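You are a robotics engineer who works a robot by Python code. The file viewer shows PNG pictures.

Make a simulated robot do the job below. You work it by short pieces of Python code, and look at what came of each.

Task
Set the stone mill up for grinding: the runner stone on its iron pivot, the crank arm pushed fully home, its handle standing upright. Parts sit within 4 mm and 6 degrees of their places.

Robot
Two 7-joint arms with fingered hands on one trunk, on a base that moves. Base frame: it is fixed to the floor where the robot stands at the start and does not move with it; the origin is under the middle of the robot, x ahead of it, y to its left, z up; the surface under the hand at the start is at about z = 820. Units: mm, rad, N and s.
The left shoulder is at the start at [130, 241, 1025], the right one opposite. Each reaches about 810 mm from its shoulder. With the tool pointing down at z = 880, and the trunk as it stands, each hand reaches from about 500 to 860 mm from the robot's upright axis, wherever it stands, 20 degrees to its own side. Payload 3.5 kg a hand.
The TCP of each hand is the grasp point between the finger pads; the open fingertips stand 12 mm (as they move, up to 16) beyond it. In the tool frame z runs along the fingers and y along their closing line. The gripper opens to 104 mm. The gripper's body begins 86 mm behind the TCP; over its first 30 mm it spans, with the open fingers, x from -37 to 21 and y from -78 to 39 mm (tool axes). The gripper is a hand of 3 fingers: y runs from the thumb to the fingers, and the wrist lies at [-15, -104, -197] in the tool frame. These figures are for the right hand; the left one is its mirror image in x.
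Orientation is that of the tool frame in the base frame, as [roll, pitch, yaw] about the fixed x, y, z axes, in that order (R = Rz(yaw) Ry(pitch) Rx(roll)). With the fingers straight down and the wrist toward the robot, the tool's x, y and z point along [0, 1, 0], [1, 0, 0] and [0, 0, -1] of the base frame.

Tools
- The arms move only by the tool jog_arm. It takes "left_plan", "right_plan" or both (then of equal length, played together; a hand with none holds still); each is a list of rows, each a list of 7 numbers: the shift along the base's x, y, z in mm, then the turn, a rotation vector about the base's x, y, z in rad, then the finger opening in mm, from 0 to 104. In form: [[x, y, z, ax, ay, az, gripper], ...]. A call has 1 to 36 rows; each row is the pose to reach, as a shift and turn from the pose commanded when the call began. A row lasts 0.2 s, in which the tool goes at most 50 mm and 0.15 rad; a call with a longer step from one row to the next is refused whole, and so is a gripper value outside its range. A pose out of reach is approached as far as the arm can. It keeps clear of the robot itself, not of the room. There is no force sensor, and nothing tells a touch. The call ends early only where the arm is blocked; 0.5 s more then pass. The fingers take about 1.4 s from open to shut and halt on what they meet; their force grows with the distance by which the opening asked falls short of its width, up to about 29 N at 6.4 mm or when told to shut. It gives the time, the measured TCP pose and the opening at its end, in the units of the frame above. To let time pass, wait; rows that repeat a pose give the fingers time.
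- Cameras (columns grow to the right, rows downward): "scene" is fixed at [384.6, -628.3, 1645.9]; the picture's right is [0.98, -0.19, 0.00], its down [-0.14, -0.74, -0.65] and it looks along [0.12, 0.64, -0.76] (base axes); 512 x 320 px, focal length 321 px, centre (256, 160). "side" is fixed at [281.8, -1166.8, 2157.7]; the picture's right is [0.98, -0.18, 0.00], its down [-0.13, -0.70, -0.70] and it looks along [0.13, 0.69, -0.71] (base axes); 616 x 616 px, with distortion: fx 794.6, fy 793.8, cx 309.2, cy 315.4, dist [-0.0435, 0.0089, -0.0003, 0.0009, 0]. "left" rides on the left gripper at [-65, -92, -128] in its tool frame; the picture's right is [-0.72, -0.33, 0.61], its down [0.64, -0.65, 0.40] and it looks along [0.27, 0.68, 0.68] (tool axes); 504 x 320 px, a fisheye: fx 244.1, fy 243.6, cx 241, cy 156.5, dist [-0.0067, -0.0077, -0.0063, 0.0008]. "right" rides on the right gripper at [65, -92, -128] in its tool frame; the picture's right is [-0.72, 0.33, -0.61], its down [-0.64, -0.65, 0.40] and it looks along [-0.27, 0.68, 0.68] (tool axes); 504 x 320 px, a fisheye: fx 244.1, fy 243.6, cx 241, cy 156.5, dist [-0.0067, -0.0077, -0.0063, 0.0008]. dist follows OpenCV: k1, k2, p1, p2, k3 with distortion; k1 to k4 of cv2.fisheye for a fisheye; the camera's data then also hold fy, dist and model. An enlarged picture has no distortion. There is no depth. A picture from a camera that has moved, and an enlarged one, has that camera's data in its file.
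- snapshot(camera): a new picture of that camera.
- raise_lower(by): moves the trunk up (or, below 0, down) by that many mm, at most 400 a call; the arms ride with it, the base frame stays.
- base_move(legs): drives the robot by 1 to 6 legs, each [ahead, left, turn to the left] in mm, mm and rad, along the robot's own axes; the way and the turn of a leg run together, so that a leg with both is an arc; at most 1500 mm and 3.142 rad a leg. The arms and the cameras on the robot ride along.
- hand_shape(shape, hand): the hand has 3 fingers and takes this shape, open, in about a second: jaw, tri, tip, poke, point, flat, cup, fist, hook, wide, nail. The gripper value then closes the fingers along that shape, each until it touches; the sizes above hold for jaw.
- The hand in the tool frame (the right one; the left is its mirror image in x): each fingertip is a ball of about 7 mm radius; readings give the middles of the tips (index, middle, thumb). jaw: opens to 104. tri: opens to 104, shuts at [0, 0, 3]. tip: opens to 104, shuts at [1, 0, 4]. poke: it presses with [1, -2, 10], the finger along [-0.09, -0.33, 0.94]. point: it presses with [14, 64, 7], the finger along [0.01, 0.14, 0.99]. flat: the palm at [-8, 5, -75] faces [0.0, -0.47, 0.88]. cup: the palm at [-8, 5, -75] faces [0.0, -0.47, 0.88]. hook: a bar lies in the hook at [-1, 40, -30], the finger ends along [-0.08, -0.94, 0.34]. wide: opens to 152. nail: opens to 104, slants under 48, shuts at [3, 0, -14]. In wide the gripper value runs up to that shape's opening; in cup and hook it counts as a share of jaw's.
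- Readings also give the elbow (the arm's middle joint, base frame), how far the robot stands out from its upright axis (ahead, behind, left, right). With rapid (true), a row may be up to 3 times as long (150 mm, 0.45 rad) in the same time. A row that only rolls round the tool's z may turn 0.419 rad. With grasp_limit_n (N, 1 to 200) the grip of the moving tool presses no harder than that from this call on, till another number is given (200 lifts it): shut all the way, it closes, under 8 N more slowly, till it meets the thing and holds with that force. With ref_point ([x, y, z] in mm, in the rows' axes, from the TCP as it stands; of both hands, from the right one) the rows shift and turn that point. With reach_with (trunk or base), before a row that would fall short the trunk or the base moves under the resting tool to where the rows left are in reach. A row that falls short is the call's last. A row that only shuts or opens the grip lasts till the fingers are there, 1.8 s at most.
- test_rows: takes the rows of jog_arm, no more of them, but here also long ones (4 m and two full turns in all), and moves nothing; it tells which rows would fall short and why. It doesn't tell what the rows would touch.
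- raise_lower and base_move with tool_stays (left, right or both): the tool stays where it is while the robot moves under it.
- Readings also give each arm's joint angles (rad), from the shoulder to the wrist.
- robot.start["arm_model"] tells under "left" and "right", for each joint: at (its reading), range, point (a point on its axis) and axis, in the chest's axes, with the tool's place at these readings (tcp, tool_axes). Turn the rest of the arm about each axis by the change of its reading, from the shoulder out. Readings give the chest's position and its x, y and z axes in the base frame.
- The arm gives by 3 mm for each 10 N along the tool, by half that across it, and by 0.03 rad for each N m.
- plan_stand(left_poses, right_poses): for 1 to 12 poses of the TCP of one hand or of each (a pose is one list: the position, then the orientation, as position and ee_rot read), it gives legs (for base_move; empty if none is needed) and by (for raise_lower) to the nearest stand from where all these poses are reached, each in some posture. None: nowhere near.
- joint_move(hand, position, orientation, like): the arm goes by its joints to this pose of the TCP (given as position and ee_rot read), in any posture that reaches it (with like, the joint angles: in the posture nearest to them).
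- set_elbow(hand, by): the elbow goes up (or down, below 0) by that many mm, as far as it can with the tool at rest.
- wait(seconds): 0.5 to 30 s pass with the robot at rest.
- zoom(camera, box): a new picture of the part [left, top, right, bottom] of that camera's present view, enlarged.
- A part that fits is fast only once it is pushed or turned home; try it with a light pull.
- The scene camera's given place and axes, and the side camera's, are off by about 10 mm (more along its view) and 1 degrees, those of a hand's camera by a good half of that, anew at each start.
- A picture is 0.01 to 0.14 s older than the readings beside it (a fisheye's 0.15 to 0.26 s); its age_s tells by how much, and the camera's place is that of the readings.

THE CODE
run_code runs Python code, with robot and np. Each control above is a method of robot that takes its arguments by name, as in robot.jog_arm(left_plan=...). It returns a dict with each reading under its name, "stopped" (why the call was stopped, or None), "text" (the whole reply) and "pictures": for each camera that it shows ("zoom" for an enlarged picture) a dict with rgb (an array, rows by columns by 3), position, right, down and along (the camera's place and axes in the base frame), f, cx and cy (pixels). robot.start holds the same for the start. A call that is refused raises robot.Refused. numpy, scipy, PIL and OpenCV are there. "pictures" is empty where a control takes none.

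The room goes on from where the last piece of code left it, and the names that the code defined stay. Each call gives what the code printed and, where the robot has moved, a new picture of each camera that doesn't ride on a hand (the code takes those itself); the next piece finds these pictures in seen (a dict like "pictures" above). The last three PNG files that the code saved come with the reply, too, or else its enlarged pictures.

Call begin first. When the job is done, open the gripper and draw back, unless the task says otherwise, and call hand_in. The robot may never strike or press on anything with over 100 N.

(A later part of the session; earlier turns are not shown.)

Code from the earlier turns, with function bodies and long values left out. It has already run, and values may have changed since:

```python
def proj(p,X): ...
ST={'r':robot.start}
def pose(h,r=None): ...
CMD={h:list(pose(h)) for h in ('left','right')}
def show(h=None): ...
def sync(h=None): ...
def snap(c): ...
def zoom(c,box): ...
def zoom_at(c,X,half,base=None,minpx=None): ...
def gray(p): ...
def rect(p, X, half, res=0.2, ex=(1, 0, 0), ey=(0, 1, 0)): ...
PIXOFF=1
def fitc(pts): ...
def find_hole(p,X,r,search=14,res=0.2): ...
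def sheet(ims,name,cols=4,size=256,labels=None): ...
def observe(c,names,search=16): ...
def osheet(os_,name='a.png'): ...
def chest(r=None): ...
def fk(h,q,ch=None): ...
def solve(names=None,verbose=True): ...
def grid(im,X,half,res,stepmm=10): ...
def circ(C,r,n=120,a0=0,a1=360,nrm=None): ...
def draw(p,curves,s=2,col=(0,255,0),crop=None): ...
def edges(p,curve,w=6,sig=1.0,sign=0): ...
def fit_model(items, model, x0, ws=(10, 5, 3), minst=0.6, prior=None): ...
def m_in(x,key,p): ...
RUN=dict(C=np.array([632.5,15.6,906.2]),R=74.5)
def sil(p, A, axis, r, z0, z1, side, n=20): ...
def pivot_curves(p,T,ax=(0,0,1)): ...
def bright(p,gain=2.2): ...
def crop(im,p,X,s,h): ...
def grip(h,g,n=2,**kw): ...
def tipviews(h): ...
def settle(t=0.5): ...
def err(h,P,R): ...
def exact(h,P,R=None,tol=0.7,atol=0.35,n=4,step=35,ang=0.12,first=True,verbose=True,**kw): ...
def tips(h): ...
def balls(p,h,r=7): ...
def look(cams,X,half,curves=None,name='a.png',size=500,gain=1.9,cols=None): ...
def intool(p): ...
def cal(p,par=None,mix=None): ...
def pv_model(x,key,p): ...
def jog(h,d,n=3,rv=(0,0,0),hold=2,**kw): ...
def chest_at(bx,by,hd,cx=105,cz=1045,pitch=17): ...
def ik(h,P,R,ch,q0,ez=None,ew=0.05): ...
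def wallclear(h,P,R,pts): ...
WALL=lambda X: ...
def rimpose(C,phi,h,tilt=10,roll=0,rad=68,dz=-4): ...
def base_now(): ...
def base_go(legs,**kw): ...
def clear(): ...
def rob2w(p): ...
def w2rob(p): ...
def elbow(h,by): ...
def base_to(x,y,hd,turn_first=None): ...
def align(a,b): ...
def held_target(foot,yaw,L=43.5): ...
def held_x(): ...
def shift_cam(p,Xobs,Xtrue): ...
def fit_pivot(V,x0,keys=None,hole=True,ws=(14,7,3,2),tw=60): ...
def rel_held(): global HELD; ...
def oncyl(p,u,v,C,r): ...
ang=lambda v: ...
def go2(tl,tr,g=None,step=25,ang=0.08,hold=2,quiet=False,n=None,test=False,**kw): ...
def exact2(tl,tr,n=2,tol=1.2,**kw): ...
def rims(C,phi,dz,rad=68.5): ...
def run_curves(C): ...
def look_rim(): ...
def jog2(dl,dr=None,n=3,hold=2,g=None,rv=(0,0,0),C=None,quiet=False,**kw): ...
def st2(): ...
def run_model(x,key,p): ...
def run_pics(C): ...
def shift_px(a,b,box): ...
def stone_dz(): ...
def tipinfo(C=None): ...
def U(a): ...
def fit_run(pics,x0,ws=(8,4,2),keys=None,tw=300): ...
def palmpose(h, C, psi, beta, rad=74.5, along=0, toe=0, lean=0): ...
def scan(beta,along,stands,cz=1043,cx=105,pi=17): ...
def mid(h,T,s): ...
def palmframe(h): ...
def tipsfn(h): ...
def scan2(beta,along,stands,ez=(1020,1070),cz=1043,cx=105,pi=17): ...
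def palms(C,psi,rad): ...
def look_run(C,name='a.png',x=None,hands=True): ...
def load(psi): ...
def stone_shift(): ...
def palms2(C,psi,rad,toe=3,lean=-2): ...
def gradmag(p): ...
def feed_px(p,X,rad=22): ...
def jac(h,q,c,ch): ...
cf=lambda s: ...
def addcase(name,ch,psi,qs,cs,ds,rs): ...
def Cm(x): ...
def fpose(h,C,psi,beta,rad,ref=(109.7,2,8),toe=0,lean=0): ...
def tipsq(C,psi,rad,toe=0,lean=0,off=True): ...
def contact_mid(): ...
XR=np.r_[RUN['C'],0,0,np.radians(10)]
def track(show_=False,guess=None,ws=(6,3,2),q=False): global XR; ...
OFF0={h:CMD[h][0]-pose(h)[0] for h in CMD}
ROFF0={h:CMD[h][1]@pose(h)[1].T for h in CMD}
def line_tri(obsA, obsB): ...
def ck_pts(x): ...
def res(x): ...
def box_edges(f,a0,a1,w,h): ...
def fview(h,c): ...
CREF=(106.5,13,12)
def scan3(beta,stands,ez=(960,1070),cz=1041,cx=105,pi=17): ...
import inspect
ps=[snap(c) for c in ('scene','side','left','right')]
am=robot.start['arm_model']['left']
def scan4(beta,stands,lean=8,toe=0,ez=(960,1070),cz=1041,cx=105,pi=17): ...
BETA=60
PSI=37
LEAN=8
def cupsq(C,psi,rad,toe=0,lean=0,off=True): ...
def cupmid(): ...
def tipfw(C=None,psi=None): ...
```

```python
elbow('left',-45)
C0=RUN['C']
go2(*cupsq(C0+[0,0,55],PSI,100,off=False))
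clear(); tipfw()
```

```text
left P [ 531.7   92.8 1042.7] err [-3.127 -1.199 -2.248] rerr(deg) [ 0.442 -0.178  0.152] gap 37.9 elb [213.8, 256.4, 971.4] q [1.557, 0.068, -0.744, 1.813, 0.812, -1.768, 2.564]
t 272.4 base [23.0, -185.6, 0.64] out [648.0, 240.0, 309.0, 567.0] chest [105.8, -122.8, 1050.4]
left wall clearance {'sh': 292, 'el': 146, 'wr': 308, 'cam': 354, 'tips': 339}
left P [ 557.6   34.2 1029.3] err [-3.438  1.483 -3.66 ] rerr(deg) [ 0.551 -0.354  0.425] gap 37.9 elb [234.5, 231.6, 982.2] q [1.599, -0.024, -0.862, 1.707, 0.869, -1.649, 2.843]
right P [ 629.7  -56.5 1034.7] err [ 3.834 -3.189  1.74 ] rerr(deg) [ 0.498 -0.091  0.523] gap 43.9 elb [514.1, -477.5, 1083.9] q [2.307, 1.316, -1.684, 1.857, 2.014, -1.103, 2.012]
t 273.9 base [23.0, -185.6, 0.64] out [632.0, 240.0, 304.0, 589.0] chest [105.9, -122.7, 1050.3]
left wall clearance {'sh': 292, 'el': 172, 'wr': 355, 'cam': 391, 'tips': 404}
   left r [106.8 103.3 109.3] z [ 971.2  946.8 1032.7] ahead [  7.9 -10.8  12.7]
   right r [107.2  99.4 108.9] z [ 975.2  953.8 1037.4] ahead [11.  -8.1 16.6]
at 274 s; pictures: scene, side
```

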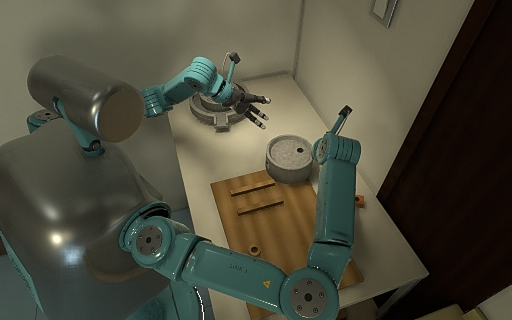

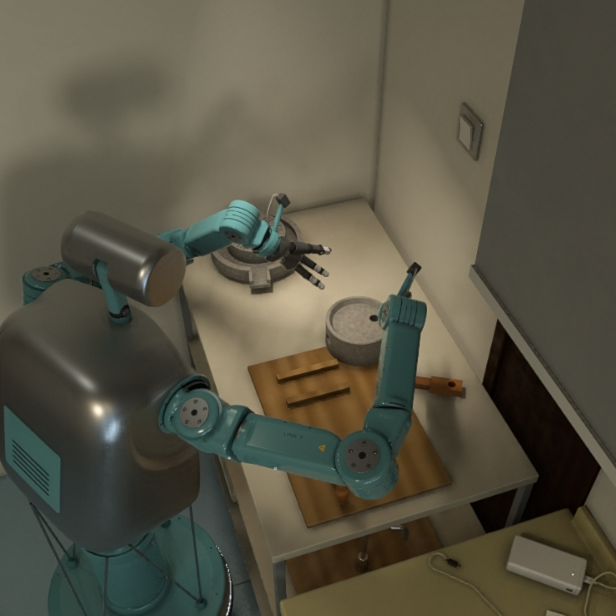

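```python
jog2([0,0,0],n=1,hold=2,g=90,quiet=True); jog2([0,0,0],n=1,hold=3,g=66,quiet=True)
print(tipsfn('left'),tipsfn('right'))
Cs=np.array([C0[0],C0[1],872.])
go2(*cupsq(Cs+[0,0,30],PSI,98,off=False),quiet=True)
exact2(*cupsq(Cs,PSI,95,off=False))
show(); tipfw()
track(True,guess=[*C0,0,0,np.radians(9)])
```

```text
[[101.007  11.24   26.3  ]
 [112.613  11.957  -2.5  ]
 [ 49.046  18.812  62.3  ]] [[101.454  11.228  25.6  ]
 [112.325  12.904  -2.6  ]
 [ 49.682  19.153  61.3  ]]
left at [564.3  29.  942.1] rest [-0.253 -0.276  0.46 ] [-0.551  0.354 -0.425] cmd-meas [2.153 0.892 1.776] elb [210.4, 236.4, 932.5]
right at [622.5 -49.5 942.9] rest [ 0.357  0.182 -0.34 ] [-0.487  0.166 -0.552] cmd-meas [-2.33   2.132 -0.718] elb [508.6, -485.5, 1061.6]
left P [564.3  29.  942.1] err [-2.153 -0.892 -1.776] rerr(deg) [ 0.551 -0.354  0.425] gap 38.3 elb [210.4, 236.4, 932.5] q [1.431, 0.033, -0.995, 1.756, 0.749, -1.497, 2.852]
right P [622.5 -49.5 942.9] err [ 2.33  -2.132  0.718] rerr(deg) [ 0.487 -0.166  0.552] gap 36.9 elb [508.6, -485.5, 1061.6] q [2.121, 1.367, -1.754, 1.967, 1.895, -0.874, 1.986]
t 282.3 base [23.0, -185.6, 0.64] out [630.0, 240.0, 306.0, 596.0] chest [107.1, -123.1, 1048.5]
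   left r [ 99.6  95.3 101.2] z [883.8 859.5 947.3] ahead [10.3 -8.6 14.8]
   right r [97.9 93.  99.6] z [883.3 860.1 946.5] ahead [ 9.8 -9.1 14.3]
  t282.3 stone [626.832  14.574 907.607] diff [-0.733 -1.107  0.471] roll -0.2 pitchdown 0.0 yaw 9.3  | l tips below top 41.5 ahead 1.0 res 0.02 | r tips below top 41.7 ahead -3.9 res 0.01
at 282 s; pictures: scene, side, a.png
```

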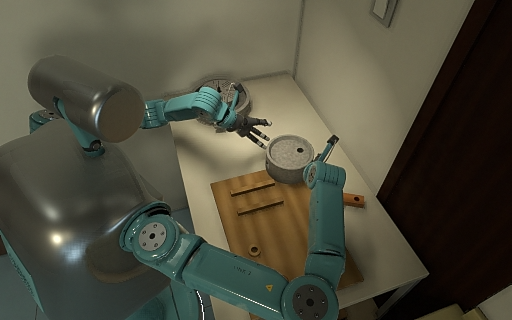

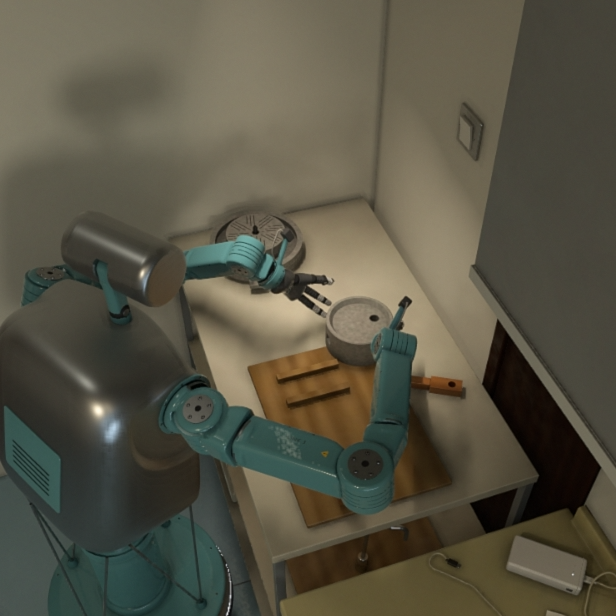

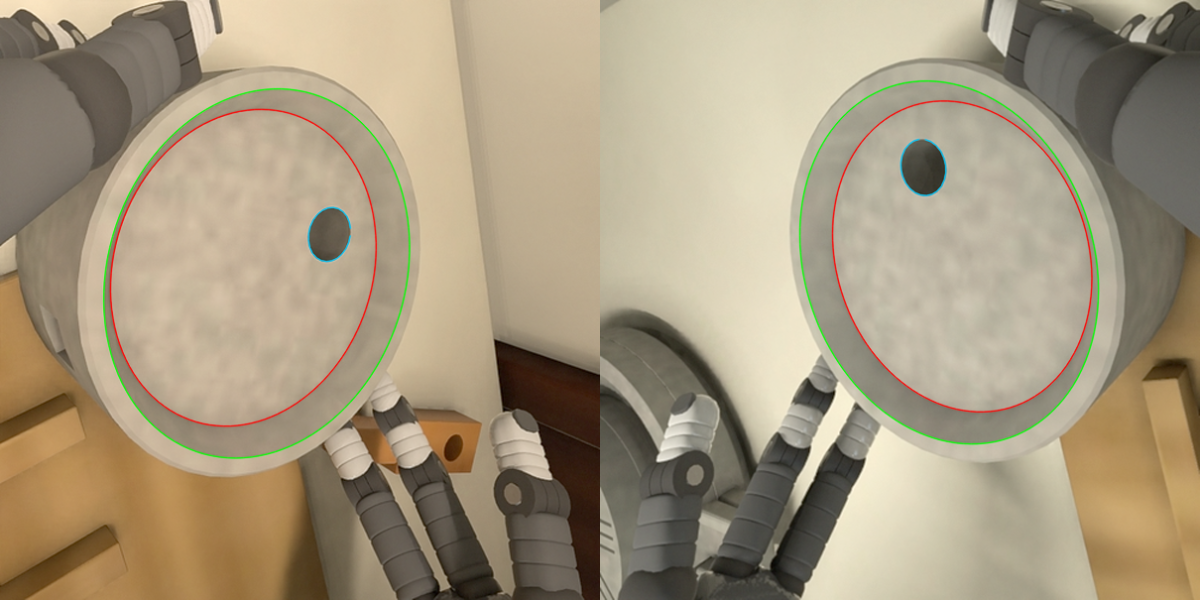

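```python
def setoff():
    global OFF0,ROFF0
    OFF0={h:CMD[h][0]-pose(h)[0] for h in CMD}; ROFF0={h:CMD[h][1]@pose(h)[1].T for h in CMD}
setoff()
RUN['C']=np.array([626.8,14.6,907.5]); Cs=np.array([626.8,14.6,872.])
go2(*cupsq(Cs,PSI,84,lean=-5),quiet=True,n=3); load(PSI); tipfw()
go2(*cupsq(Cs,PSI,74,0.8,lean=-4.5),quiet=True,n=3); load(PSI); tipfw()
go2(*cupsq(Cs,PSI,65,1.8,lean=-3.5),quiet=True,n=3); load(PSI); tipfw()
track()
go2(*cupsq(Cs+[0,0,5],PSI,65,1.8,lean=-3.5),quiet=True,n=3); load(PSI)
go2(*cupsq(Cs+[12,-3,5],PSI,65,1.8,lean=-3.5),quiet=True,n=5); load(PSI); tipfw()
track(True)
```

```text
l in -0.5 fwd -0.1 up 0.5 | rot(fwd,left,z) -0.1 0.3 -0.2 | tip n 11.2 12.0 x 26.3 -2.5  r in -1.2 fwd -0.5 up -1.0 | rot(fwd,left,z) -0.1 0.2 -0.0 | tip n 11.2 12.9 x 25.6 -2.6
   left r [86.2 84.2 82.8] z [883.  858.7 946.3] ahead [ 9.7 -9.5 15.2]
   right r [85.8 83.  81.8] z [884.1 860.7 947.1] ahead [ 9.6 -9.5 14.8]
  l in 2.2 fwd -1.2 up 1.1 | rot(fwd,left,z) 0.4 0.4 -0.1 | tip n 10.1 10.7 x 25.5 -1.4  r in 2.6 fwd 1.9 up 0.4 | rot(fwd,left,z) -0.8 0.6 -0.4 | tip n 10.5 10.1 x 25.8 -1.0
   left r [80.6 78.7 76.3] z [881.3 858.3 946. ] ahead [10.4 -7.4 16.1]
   right r [81.  80.8 75.9] z [884.  859.3 945.9] ahead [  6.1 -10.8  12. ]
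  l in 7.0 fwd -1.8 up 2.2 | rot(fwd,left,z) 1.9 0.3 1.1 | tip n 9.9 10.5 x 24.3 -2.5  r in 7.4 fwd -1.2 up 1.4 | rot(fwd,left,z) -1.9 0.4 -1.4 | tip n 10.3 9.8 x 25.4 -2.1
   left r [78.9 77.4 74.1] z [881.1 857.6 946.3] ahead [ 9.1 -8.4 15.6]
   right r [79.2 78.7 74.1] z [882.2 858.4 945.9] ahead [ 8.9 -9.2 14.2]
  t286.4 stone [631.83   18.165 894.336] diff [ 1.293 -7.834 11.997] roll -2.9 pitchdown 1.5 yaw 11.2  | l tips below top 32.1 ahead -5.0 res 0.46 | r tips below top 28.6 ahead -9.3 res 0.57
  l in 7.9 fwd -1.2 up 5.1 | rot(fwd,left,z) 2.0 0.8 1.2 | tip n 11.4 10.0 x 25.8 -2.5  r in 8.7 fwd 0.0 up 4.6 | rot(fwd,left,z) -1.6 1.1 -1.4 | tip n 11.8 10.2 x 26.3 -2.5
  l in 10.5 fwd -3.8 up 6.2 | rot(fwd,left,z) 2.4 1.0 1.8 | tip n 11.2 11.0 x 26.9 -0.3  r in 8.0 fwd 0.9 up 4.7 | rot(fwd,left,z) -1.5 1.3 -1.4 | tip n 12.4 12.6 x 26.0 -2.1
   left r [74.8 71.5 71.4] z [883.4 860.1 947. ] ahead [19.5  1.3 24.8]
   right r [87.7 85.4 85.4] z [884.6 861.1 946.5] ahead [13.5 -5.6 19.9]
  t289.8 stone [637.758  15.781 897.404] diff [-4.727 -5.558 18.516] roll -1.4 pitchdown 2.1 yaw 13.8  | l tips below top 39.2 ahead 2.5 res 0.17 | r tips below top 25.7 ahead -10.6 res 0.47
at 290 s; pictures: scene, side, a.png
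```

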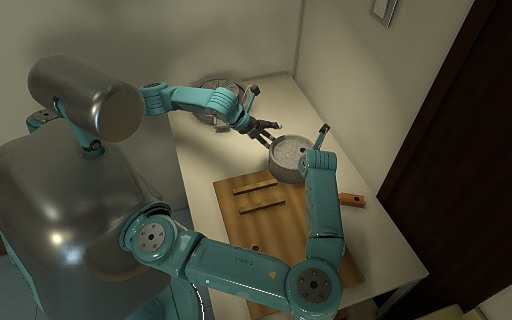

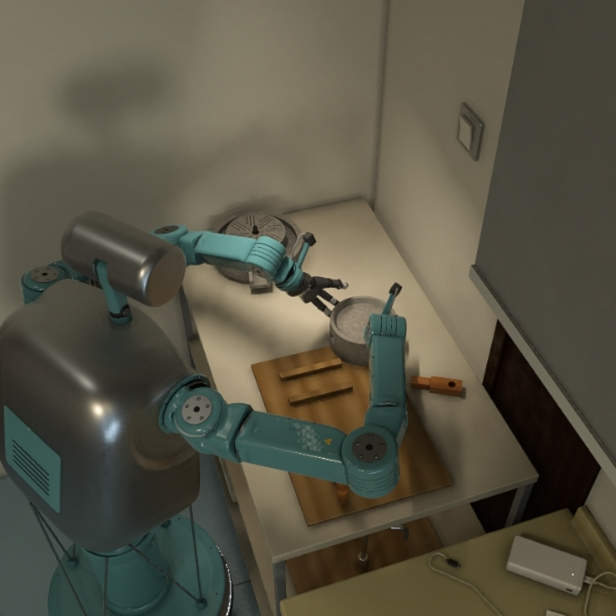

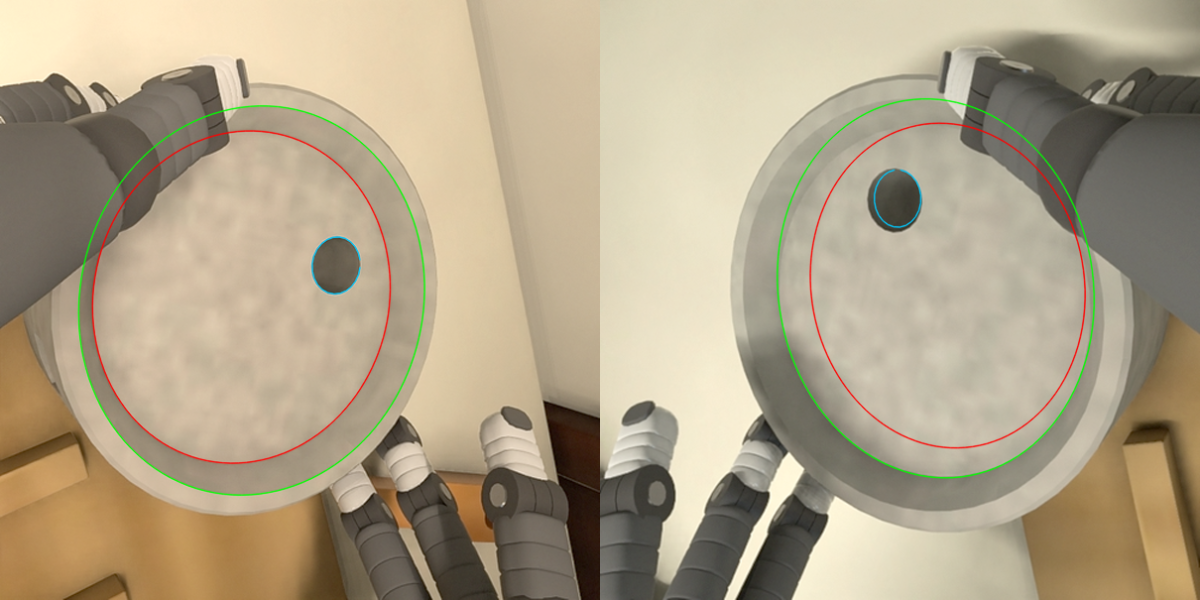

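```python
pa=ps[1]; pb=snap('side')
import cv2
from PIL import Image
def cr(p,b,s=4): return cv2.resize(p['rgb'][b[1]:b[3],b[0]:b[2]],None,fx=s,fy=s,interpolation=cv2.INTER_CUBIC)
b=(235,280,485,535)
A=cr(pa,b).astype(float); B=cr(pb,b).astype(float)
D=np.clip(128+(B.mean(2)-A.mean(2))*3,0,255).astype(np.uint8)
Image.fromarray(np.hstack([np.clip(B*1.6,0,255).astype(np.uint8),np.dstack([D]*3)])).save('a.png')
```

```text
at 290 s; pictures: a.png
```

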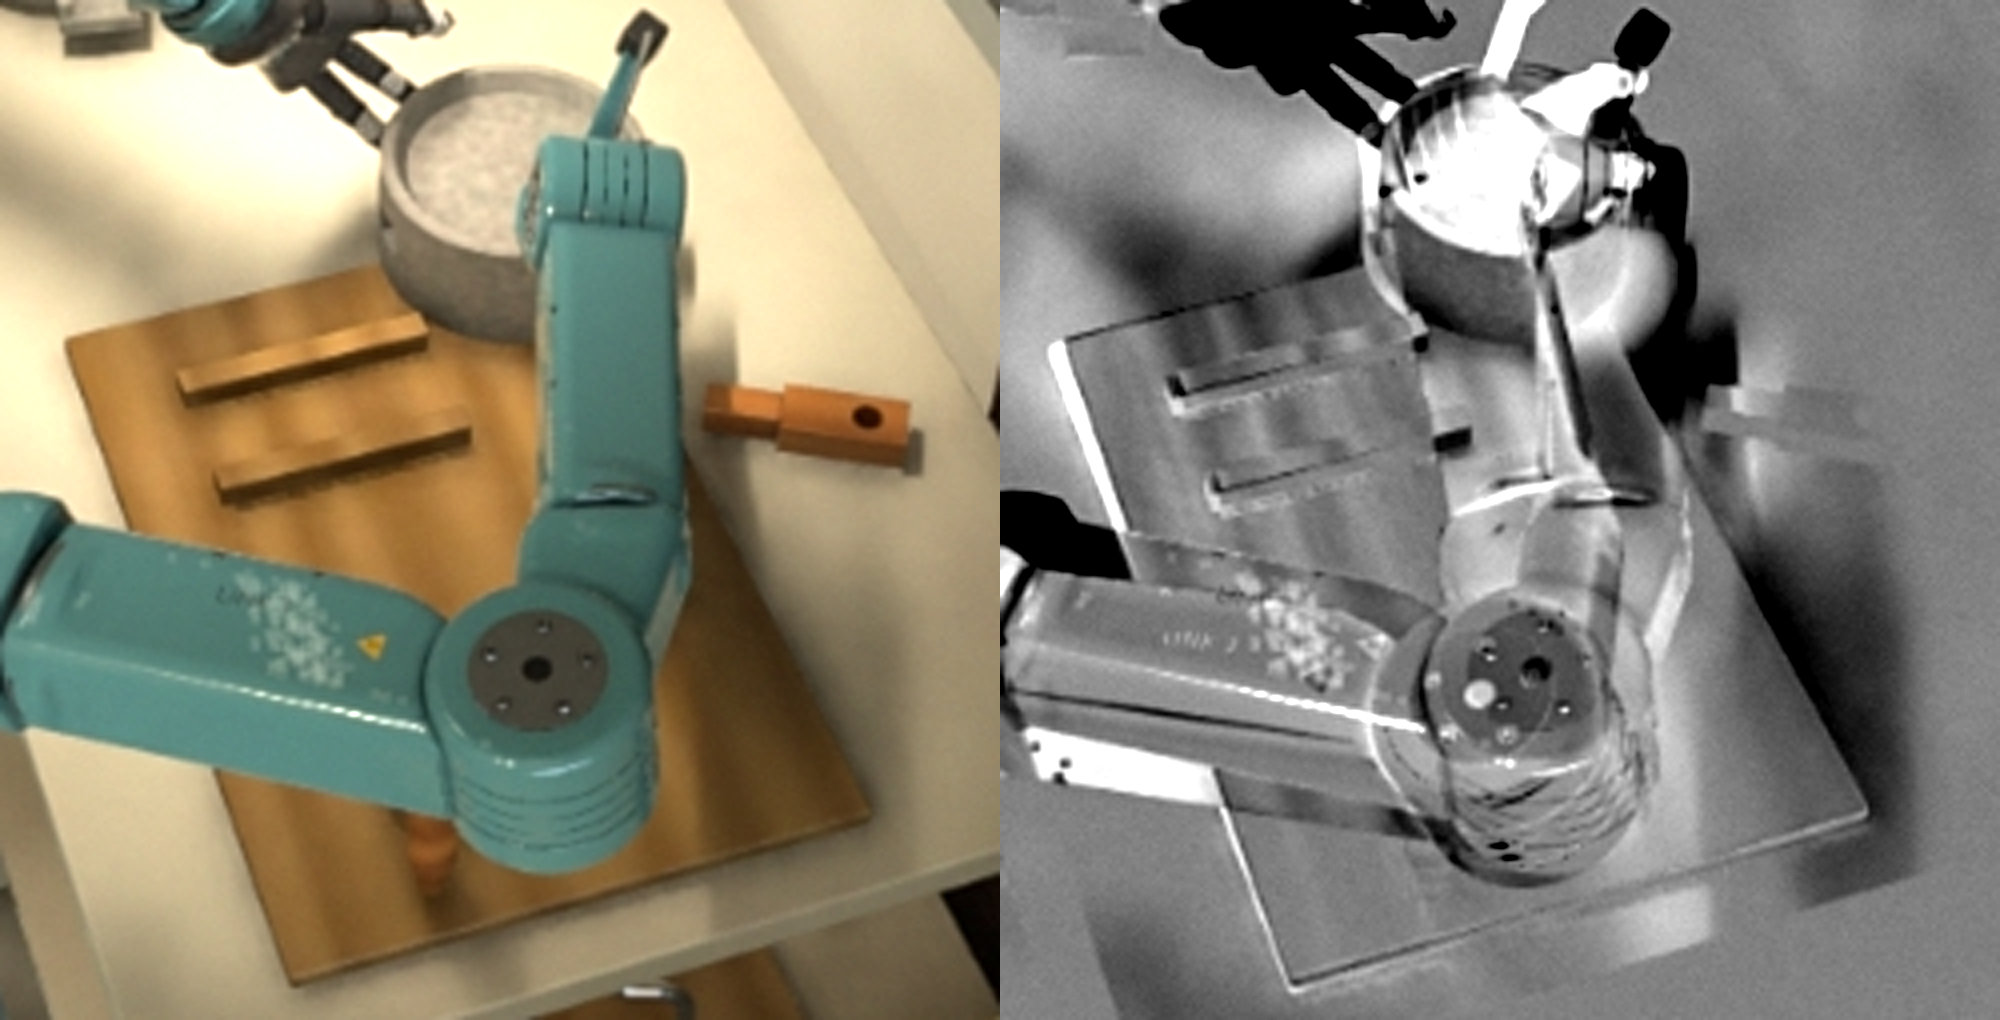

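```python
track(True,guess=[636,12.5,907.5,0,0,np.radians(9)])
pl=cal(snap('left')); pr=cal(snap('right'))
ims=[]
for p in (pl,pr,cal(snap('side'))):
    R_=rect(p,np.array([620,-40,831.]),150,res=0.5)
    ims.append(R_ if not isinstance(R_,tuple) else R_[0])
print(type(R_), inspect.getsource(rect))
sheet([np.clip(np.asarray(i).astype(float)*1.6,0,255).astype(np.uint8) for i in ims],'b.png',3,600)
```

```text
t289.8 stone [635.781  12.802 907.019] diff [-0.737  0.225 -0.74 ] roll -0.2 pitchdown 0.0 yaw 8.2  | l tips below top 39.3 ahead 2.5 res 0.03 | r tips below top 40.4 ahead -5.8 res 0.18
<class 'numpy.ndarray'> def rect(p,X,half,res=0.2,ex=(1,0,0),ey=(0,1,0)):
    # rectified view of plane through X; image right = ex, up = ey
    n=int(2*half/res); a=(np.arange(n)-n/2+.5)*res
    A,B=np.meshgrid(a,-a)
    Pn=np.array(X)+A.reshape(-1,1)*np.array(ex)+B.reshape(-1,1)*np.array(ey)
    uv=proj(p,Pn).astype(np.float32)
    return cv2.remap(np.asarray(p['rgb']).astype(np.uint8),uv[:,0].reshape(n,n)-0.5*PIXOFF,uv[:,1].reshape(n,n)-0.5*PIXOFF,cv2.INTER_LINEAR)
at 290 s; pictures: a.png, b.png
```

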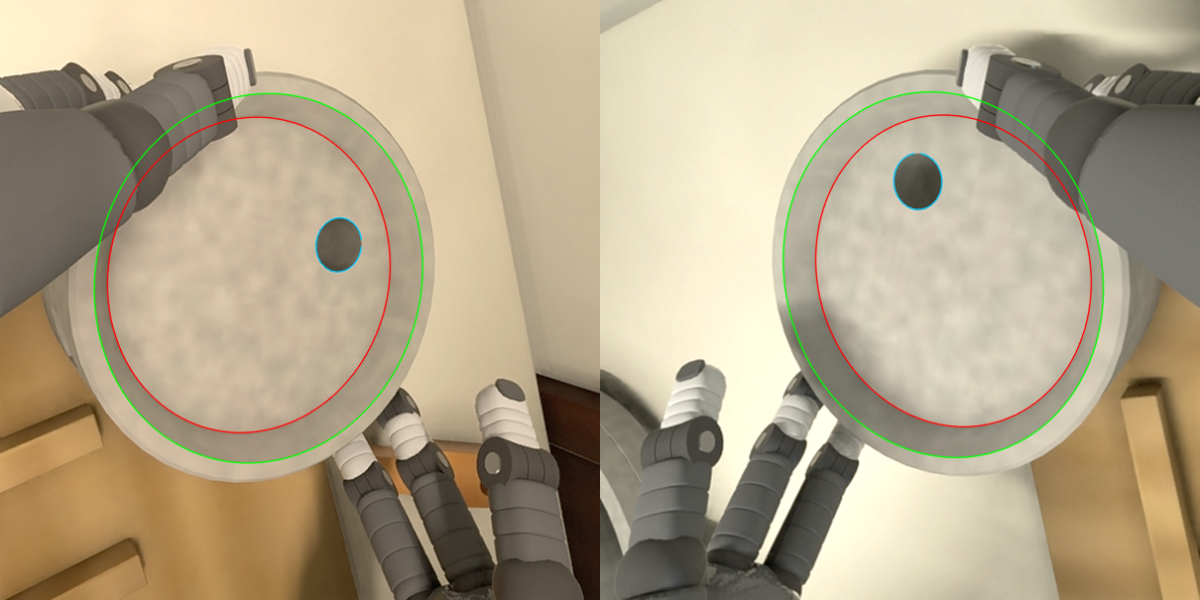

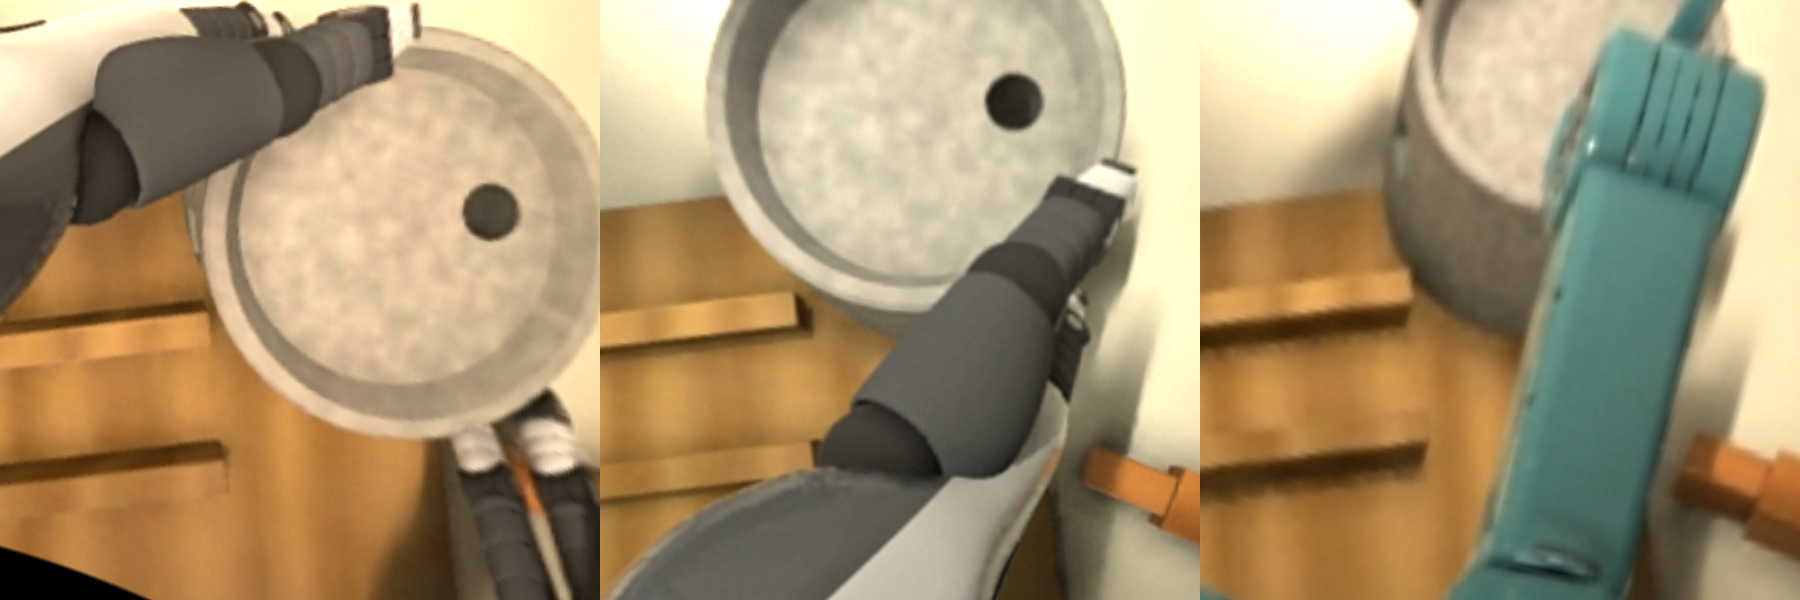

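```python
def board_x(p=None,ys=(-15,-40,-65,-90)):
    p=cal(snap('side')) if p is None else p
    out=[]
    for y in ys:
        xs=np.arange(360,440,0.25); uv=proj(p,np.c_[xs,np.full_like(xs,y),np.full_like(xs,831.)]).astype(np.float32)
        g=cv2.remap(np.asarray(p['rgb']).astype(np.float32),uv[None,:,0]-0.5*PIXOFF,uv[None,:,1]-0.5*PIXOFF,cv2.INTER_LINEAR)[0][:,2]
        d=np.convolve(np.gradient(g),np.ones(9)/9,'same'); i=np.argmin(d[6:-6])+6; w=np.clip(-d[i-10:i+11],0,None)
        out.append((xs[i-10:i+11]*w).sum()/w.sum())
    return np.array(out)
print('before',board_x(cal(ps[1])),'now',board_x())
Cs=np.array([637.0,12.5,877.])
go2(*cupsq(Cs,PSI,60,2.4,lean=-3.0),quiet=True,n=3); load(PSI)
go2(*cupsq(Cs,PSI,57,2.8,lean=-2.5),quiet=True,n=2); load(PSI)
go2(*cupsq(Cs+[0,0,5],PSI,57,2.8,lean=-2.5),quiet=True,n=4); load(PSI); tipfw(np.array([636,12.8,0]))
track(guess=[636,12.8,907.5,0,0,np.radians(8)]); print(board_x())
```

```text
before [368.326 370.623 374.014 377.29 ] now [376.034 378.717 381.696 384.58 ]
  l in 12.5 fwd -3.3 up 4.7 | rot(fwd,left,z) 3.0 0.9 1.8 | tip n 10.0 10.3 x 25.8 -1.1  r in 9.7 fwd 0.6 up 4.2 | rot(fwd,left,z) -2.0 1.4 -1.8 | tip n 10.6 10.2 x 26.3 -1.1
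  l in 14.2 fwd -5.2 up 5.6 | rot(fwd,left,z) 3.6 1.1 2.7 | tip n 11.8 10.1 x 25.8 -1.6  r in 12.5 fwd -2.1 up 4.7 | rot(fwd,left,z) -2.8 1.3 -2.4 | tip n 10.6 10.8 x 26.3 -2.0
  l in 14.5 fwd -6.1 up 8.9 | rot(fwd,left,z) 3.5 1.5 2.5 | tip n 11.7 10.1 x 25.3 -1.6  r in 14.2 fwd -2.1 up 7.3 | rot(fwd,left,z) -2.6 1.8 -2.3 | tip n 10.6 10.8 x 26.3 -2.0
   left r [79.1 79.3 75.9] z [886.3 862.5 949.8] ahead [11.7 -5.9 19.3]
   right r [80.1 79.1 75.8] z [887.2 863.  949.3] ahead [  8.5 -10.6  15. ]
  t294.6 stone [636.877  12.912 907.964] diff [-2.096  0.836 -0.832] roll -0.2 pitchdown 0.1 yaw 8.7  | l tips below top 37.3 ahead 2.2 res 0.03 | r tips below top 38.3 ahead -6.1 res 0.17
[376.075 378.702 381.717 384.611]
at 295 s; pictures: scene, side, 829_zoom.png, 831_zoom.png
```

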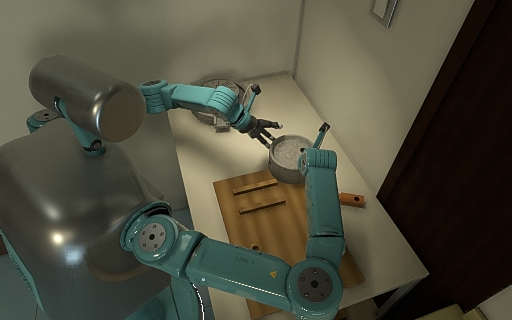

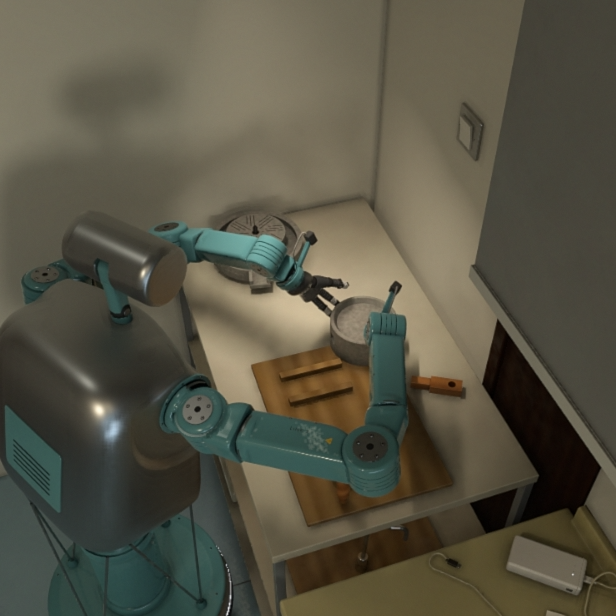

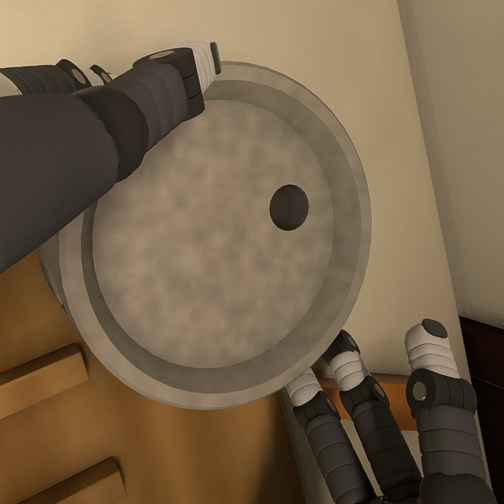

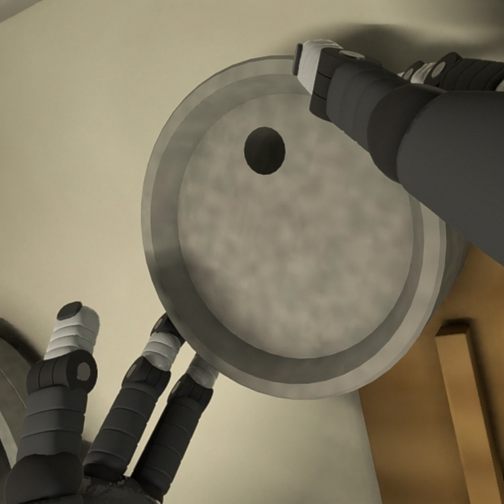

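```python
def trk(guess=None,show_=False):
    if guess is None: guess=list(XR)
    track(show_,guess=guess)
go2(*cupsq(Cs+[0,0,8],PSI,57,2.8,lean=-2.5),quiet=True,n=2,hold=0); load(PSI)
go2(*cupsq(Cs+[7,-1.8,10],PSI,57,2.8,lean=-2.5),quiet=True,n=4); load(PSI); tipfw(np.array([643,11,0]))
trk([643,11,908,0,0,np.radians(8)],True); print(board_x())
```

```text
l in 13.1 fwd -6.0 up 10.3 | rot(fwd,left,z) 3.5 1.7 2.6 | tip n 11.4 11.3 x 26.1 -1.5  r in 13.7 fwd -1.3 up 9.3 | rot(fwd,left,z) -2.7 2.2 -2.4 | tip n 10.4 9.6 x 24.7 -2.8
  l in 14.4 fwd -5.1 up 10.5 | rot(fwd,left,z) 3.4 1.7 2.6 | tip n 12.0 12.8 x 24.8 -1.1  r in 15.2 fwd -2.8 up 9.1 | rot(fwd,left,z) -2.7 2.3 -2.6 | tip n 11.6 10.9 x 26.2 -1.3
   left r [78.4 76.5 75.6] z [889.6 866.6 952.9] ahead [ 9.8 -7.2 18.3]
   right r [80.6 80.4 77.2] z [889.8 866.5 952.2] ahead [  8.6 -10.2  15.4]
  t297.2 stone [644.118  10.089 908.087] diff [-1.577  0.078 -0.002] roll -0.2 pitchdown 0.1 yaw 9.3  | l tips below top 34.6 ahead 0.7 res 0.03 | r tips below top 35.0 ahead -5.4 res 0.04
[376.965 379.029 382.012 384.912]
at 297 s; pictures: scene, side, a.png
```

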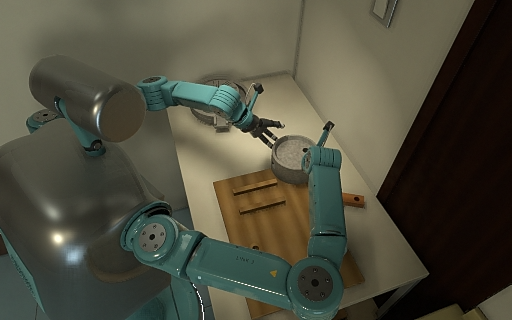

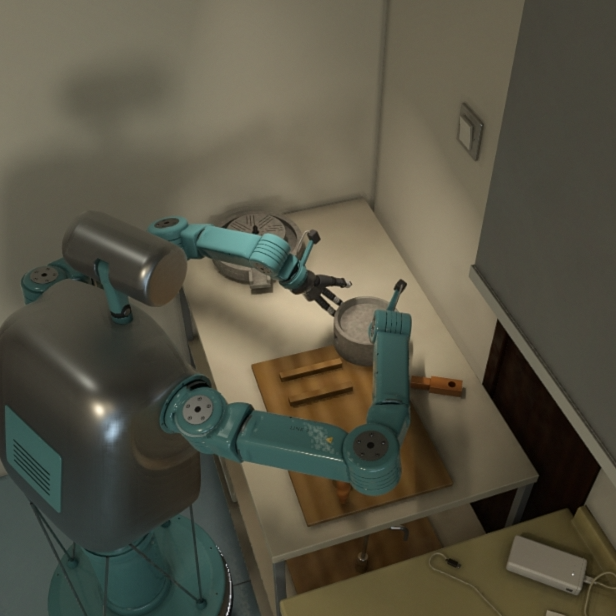

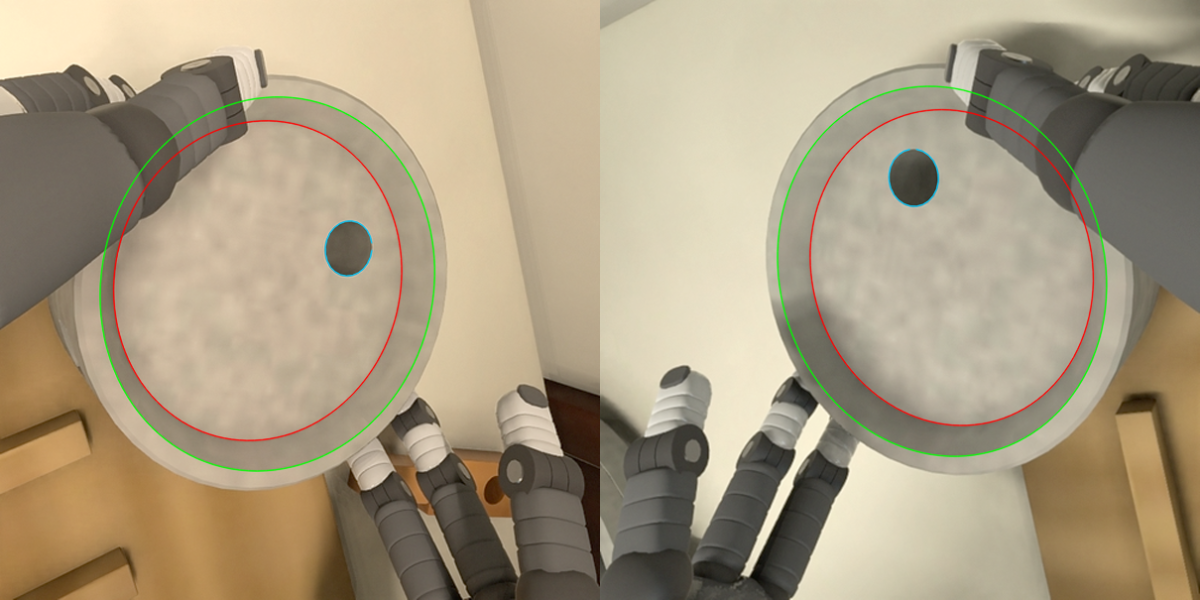

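```python
go2(*cupsq(Cs+[19,-3.8,14],PSI,57,2.8,lean=-2.5),quiet=True,n=5,hold=1); load(PSI)
go2(*cupsq(Cs+[19,-3.8,5],PSI,59,2.6,lean=-2.7),quiet=True,n=3,hold=0); load(PSI)
go2(*cupsq(Cs+[19,-3.8,3],PSI,76,0.5,lean=-4),quiet=True,n=4,hold=0); load(PSI)
go2(*cupsq(Cs+[19,-3.8,3],PSI,96,0,lean=0),quiet=True,n=3); load(PSI)
trk([656,8,907.5,0,0,np.radians(9)],True); print(board_x()); tipfw(XR[:3])
```

```text
l in 14.1 fwd -4.8 up 10.5 | rot(fwd,left,z) 3.5 1.7 2.4 | tip n 11.5 12.1 x 26.3 -1.9  r in 16.1 fwd -1.7 up 9.5 | rot(fwd,left,z) -2.6 2.1 -2.6 | tip n 13.1 13.2 x 26.3 -0.8
  l in 15.2 fwd -4.4 up 3.4 | rot(fwd,left,z) 3.6 1.1 2.2 | tip n 13.0 14.3 x 27.3 0.2  r in 15.4 fwd -1.3 up 3.1 | rot(fwd,left,z) -3.3 1.2 -2.5 | tip n 14.5 14.0 x 25.8 -1.0
  l in 4.8 fwd -2.5 up 2.5 | rot(fwd,left,z) 1.9 0.5 0.6 | tip n 13.3 18.1 x 25.4 -0.1  r in 6.1 fwd -0.7 up 3.0 | rot(fwd,left,z) -1.6 0.9 -0.8 | tip n 12.2 19.4 x 25.4 -0.3
  l in 0.2 fwd 1.4 up -0.5 | rot(fwd,left,z) 0.0 0.3 -0.1 | tip n 12.3 12.3 x 26.2 -1.6  r in -0.6 fwd -0.8 up 1.0 | rot(fwd,left,z) -0.4 0.2 -0.0 | tip n 12.2 12.6 x 25.4 -1.0
  t302.9 stone [656.215   8.703 908.504] diff [-1.255 -2.448  1.25 ] roll -0.2 pitchdown 0.0 yaw 9.5  | l tips below top 34.7 ahead -3.2 res 0.11 | r tips below top 35.3 ahead -2.1 res 0.02
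[377.421 380.131 382.366 385.937]
   left r [ 98.9  96.  101.7] z [892.2 868.8 955.2] ahead [  7.6 -11.   13.4]
   right r [ 98.7  95.2 100.6] z [891.2 868.3 953.2] ahead [ 8.8 -8.3 14.9]
at 303 s; pictures: scene, side, a.png
```

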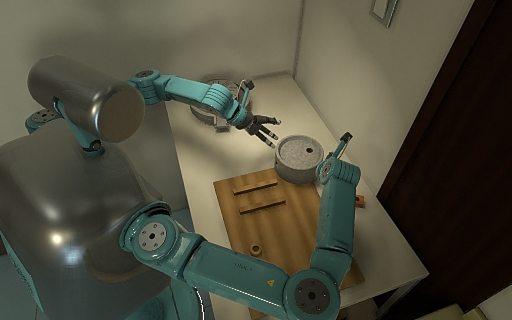

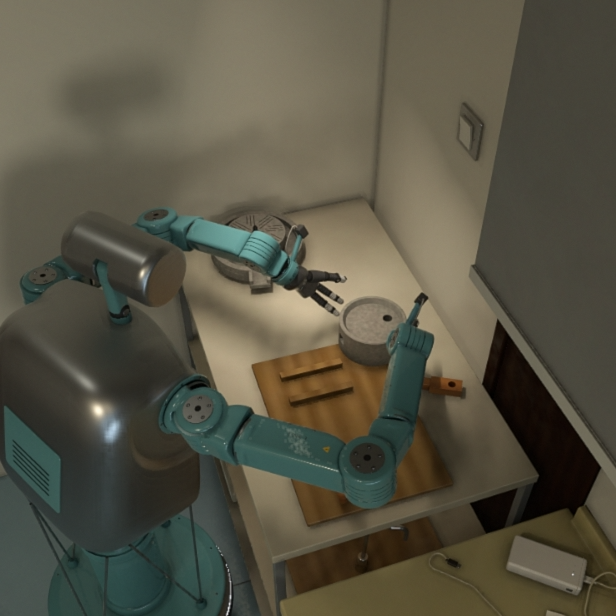

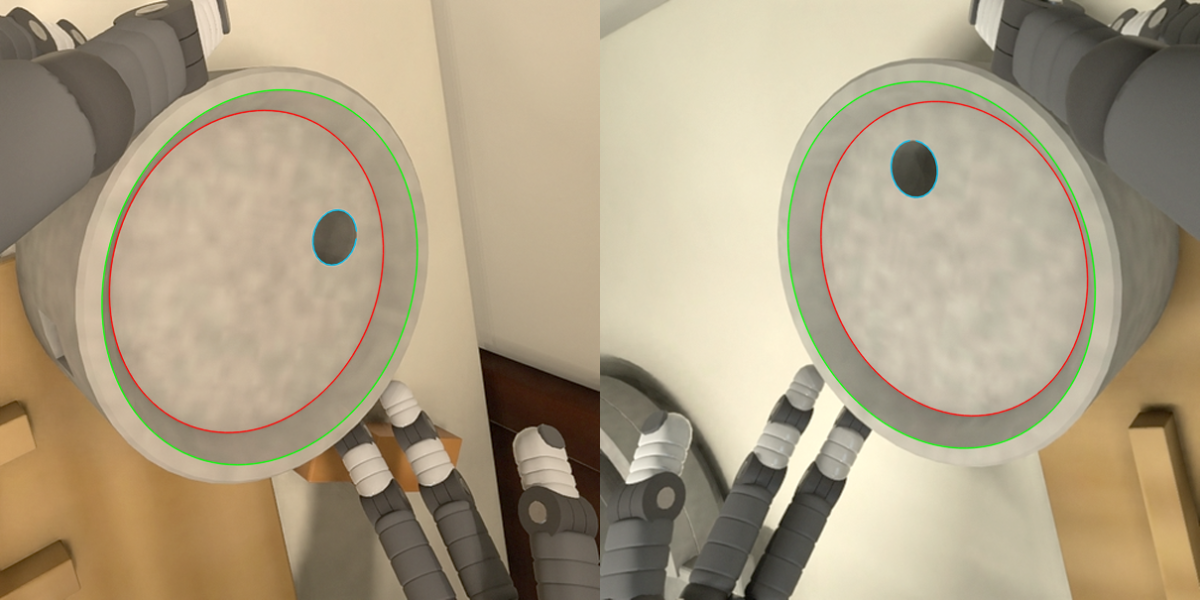

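```python
RUN['C']=np.array([656.3,8.8,907.6]); C0=RUN['C']
Cg=np.array([C0[0],C0[1],0.])+2*U(PSI)
go2(*cupsq(Cg+[0,0,858],PSI,92,lean=-3),quiet=True,n=3,hold=0)
exact2(*cupsq(Cg+[0,0,847],PSI,90,lean=-3,off=False),tol=0.9)
setoff(); print(OFF0); tipfw(); print(tipsfn('left'),tipsfn('right'))
trk([*C0,0,0,np.radians(9.5)],True)
tp=[circ(t,7) for h in ('left','right') for t in tips(h)]
look(['scene','side'],C0-[0,0,50],140,tp,'b.png',700)
```

```text
left at [601.4  17.4 914. ] rest [-0.66  -0.094  1.048] [-0.37   0.183 -0.356] cmd-meas [2.12  0.053 2.743] elb [228.9, 246.0, 1010.8]
right at [649.7 -45.3 913.9] rest [-0.537 -1.652  1.148] [-0.079  0.057 -0.506] cmd-meas [-2.105  1.343  1.588] elb [518.5, -466.4, 1064.4]
{'left': array([2.12 , 0.053, 2.743]), 'right': array([-2.105,  1.343,  1.588])}
   left r [92.7 91.1 92.3] z [858.5 834.  921.6] ahead [12.  -6.2 17.1]
   right r [91.3 88.8 90.7] z [858.  833.8 920. ] ahead [12.4 -4.1 18.1]
[[100.678  12.323  26.2  ]
 [112.548  11.198  -1.9  ]
 [ 49.046  18.812  62.3  ]] [[100.137  12.159  25.4  ]
 [112.836  11.951  -1.   ]
 [ 49.682  19.153  61.3  ]]
  t306.4 stone [655.764   8.664 906.55 ] diff [-0.029 -0.353  1.411] roll -0.2 pitchdown 0.0 yaw 9.6  | l tips below top 66.4 ahead 2.6 res 0.18 | r tips below top 66.1 ahead 1.5 res 0.01
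Traceback (most recent call last):
  File "code96", line 8, in <module>
    look(['scene','side'],C0-[0,0,50],140,tp,'b.png',700)
    ~~~~^^^^^^^^^^^^^^^^^^^^^^^^^^^^^^^^^^^^^^^^^^^^^^^^^
  File "code19", line 35, in look
    s=size/2/hp; im=draw(bright(z,gain),curves(z) if curves else [],s); ims.append(crop(im,z,X,s,size//2))
                                        ~~~~~~^^^
TypeError: 'list' object is not callable
at 306 s; pictures: scene, side, a.png
```

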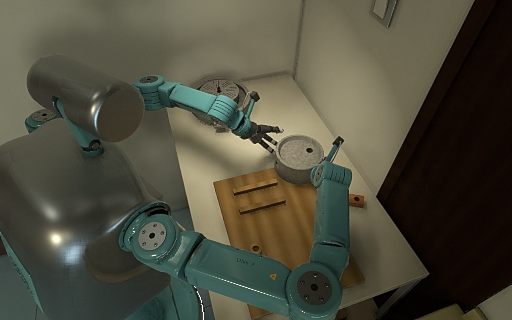

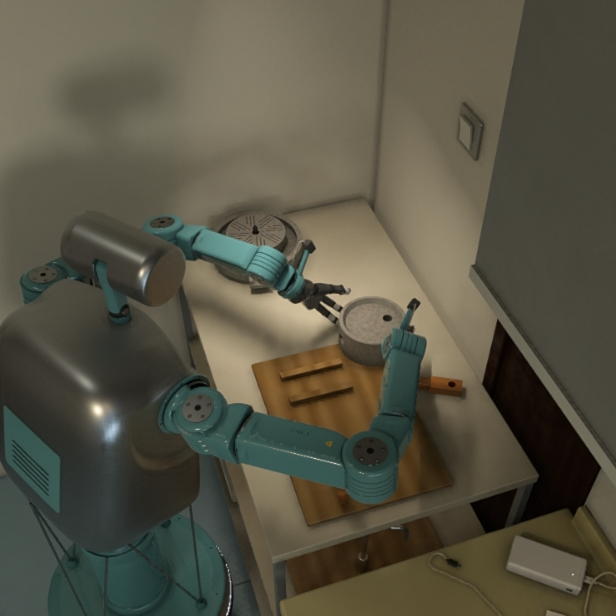

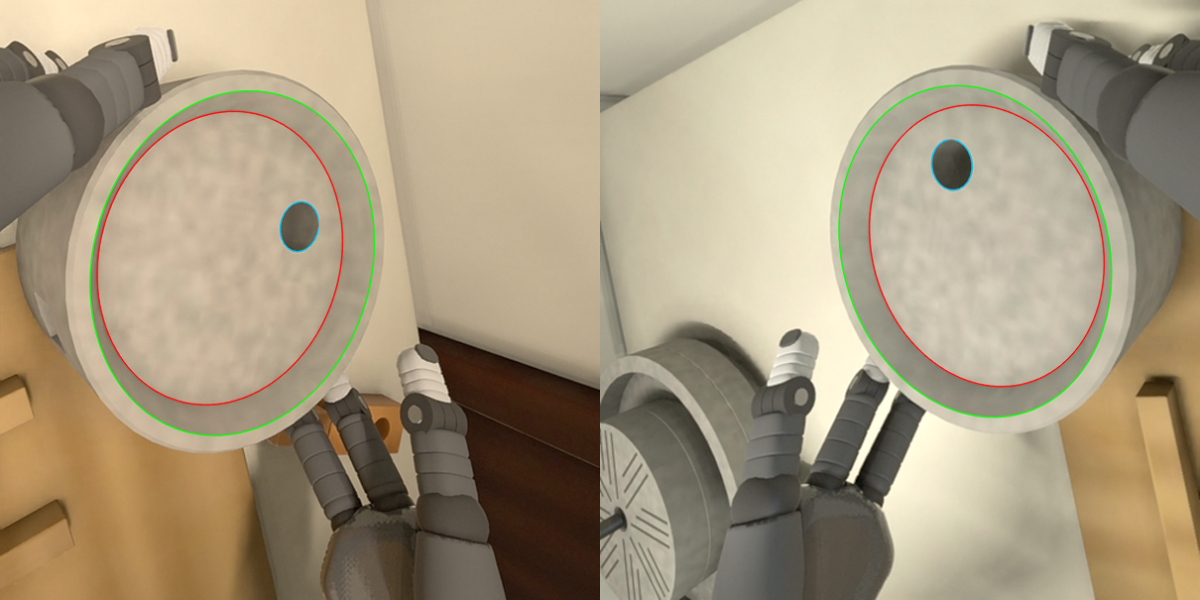

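```python
show(); clear()
def tp(z): return [circ(t,7,nrm=z['along']) for h in ('left','right') for t in tips(h)]
look(['scene','side'],C0-[0,0,50],140,tp,'b.png',700)
```

```text
left P [601.4  17.4 914. ] err [-2.12  -0.053 -2.743] rerr(deg) [ 0.37  -0.183  0.356] gap 36.6 elb [228.9, 246.0, 1010.8] q [1.728, 0.038, -1.384, 1.543, 0.965, -1.178, 3.014]
right P [649.7 -45.3 913.9] err [ 2.105 -1.343 -1.588] rerr(deg) [ 0.079 -0.057  0.506] gap 37.3 elb [518.5, -466.4, 1064.4] q [2.105, 1.297, -1.824, 1.855, 1.883, -0.843, 1.911]
t 306.4 base [23.0, -185.6, 0.64] out [655.0, 240.0, 298.0, 589.0] chest [106.5, -123.7, 1051.1]
left wall clearance {'sh': 293, 'el': 160, 'wr': 384, 'cam': 421, 'tips': 427}
at 306 s; pictures: b.png
```

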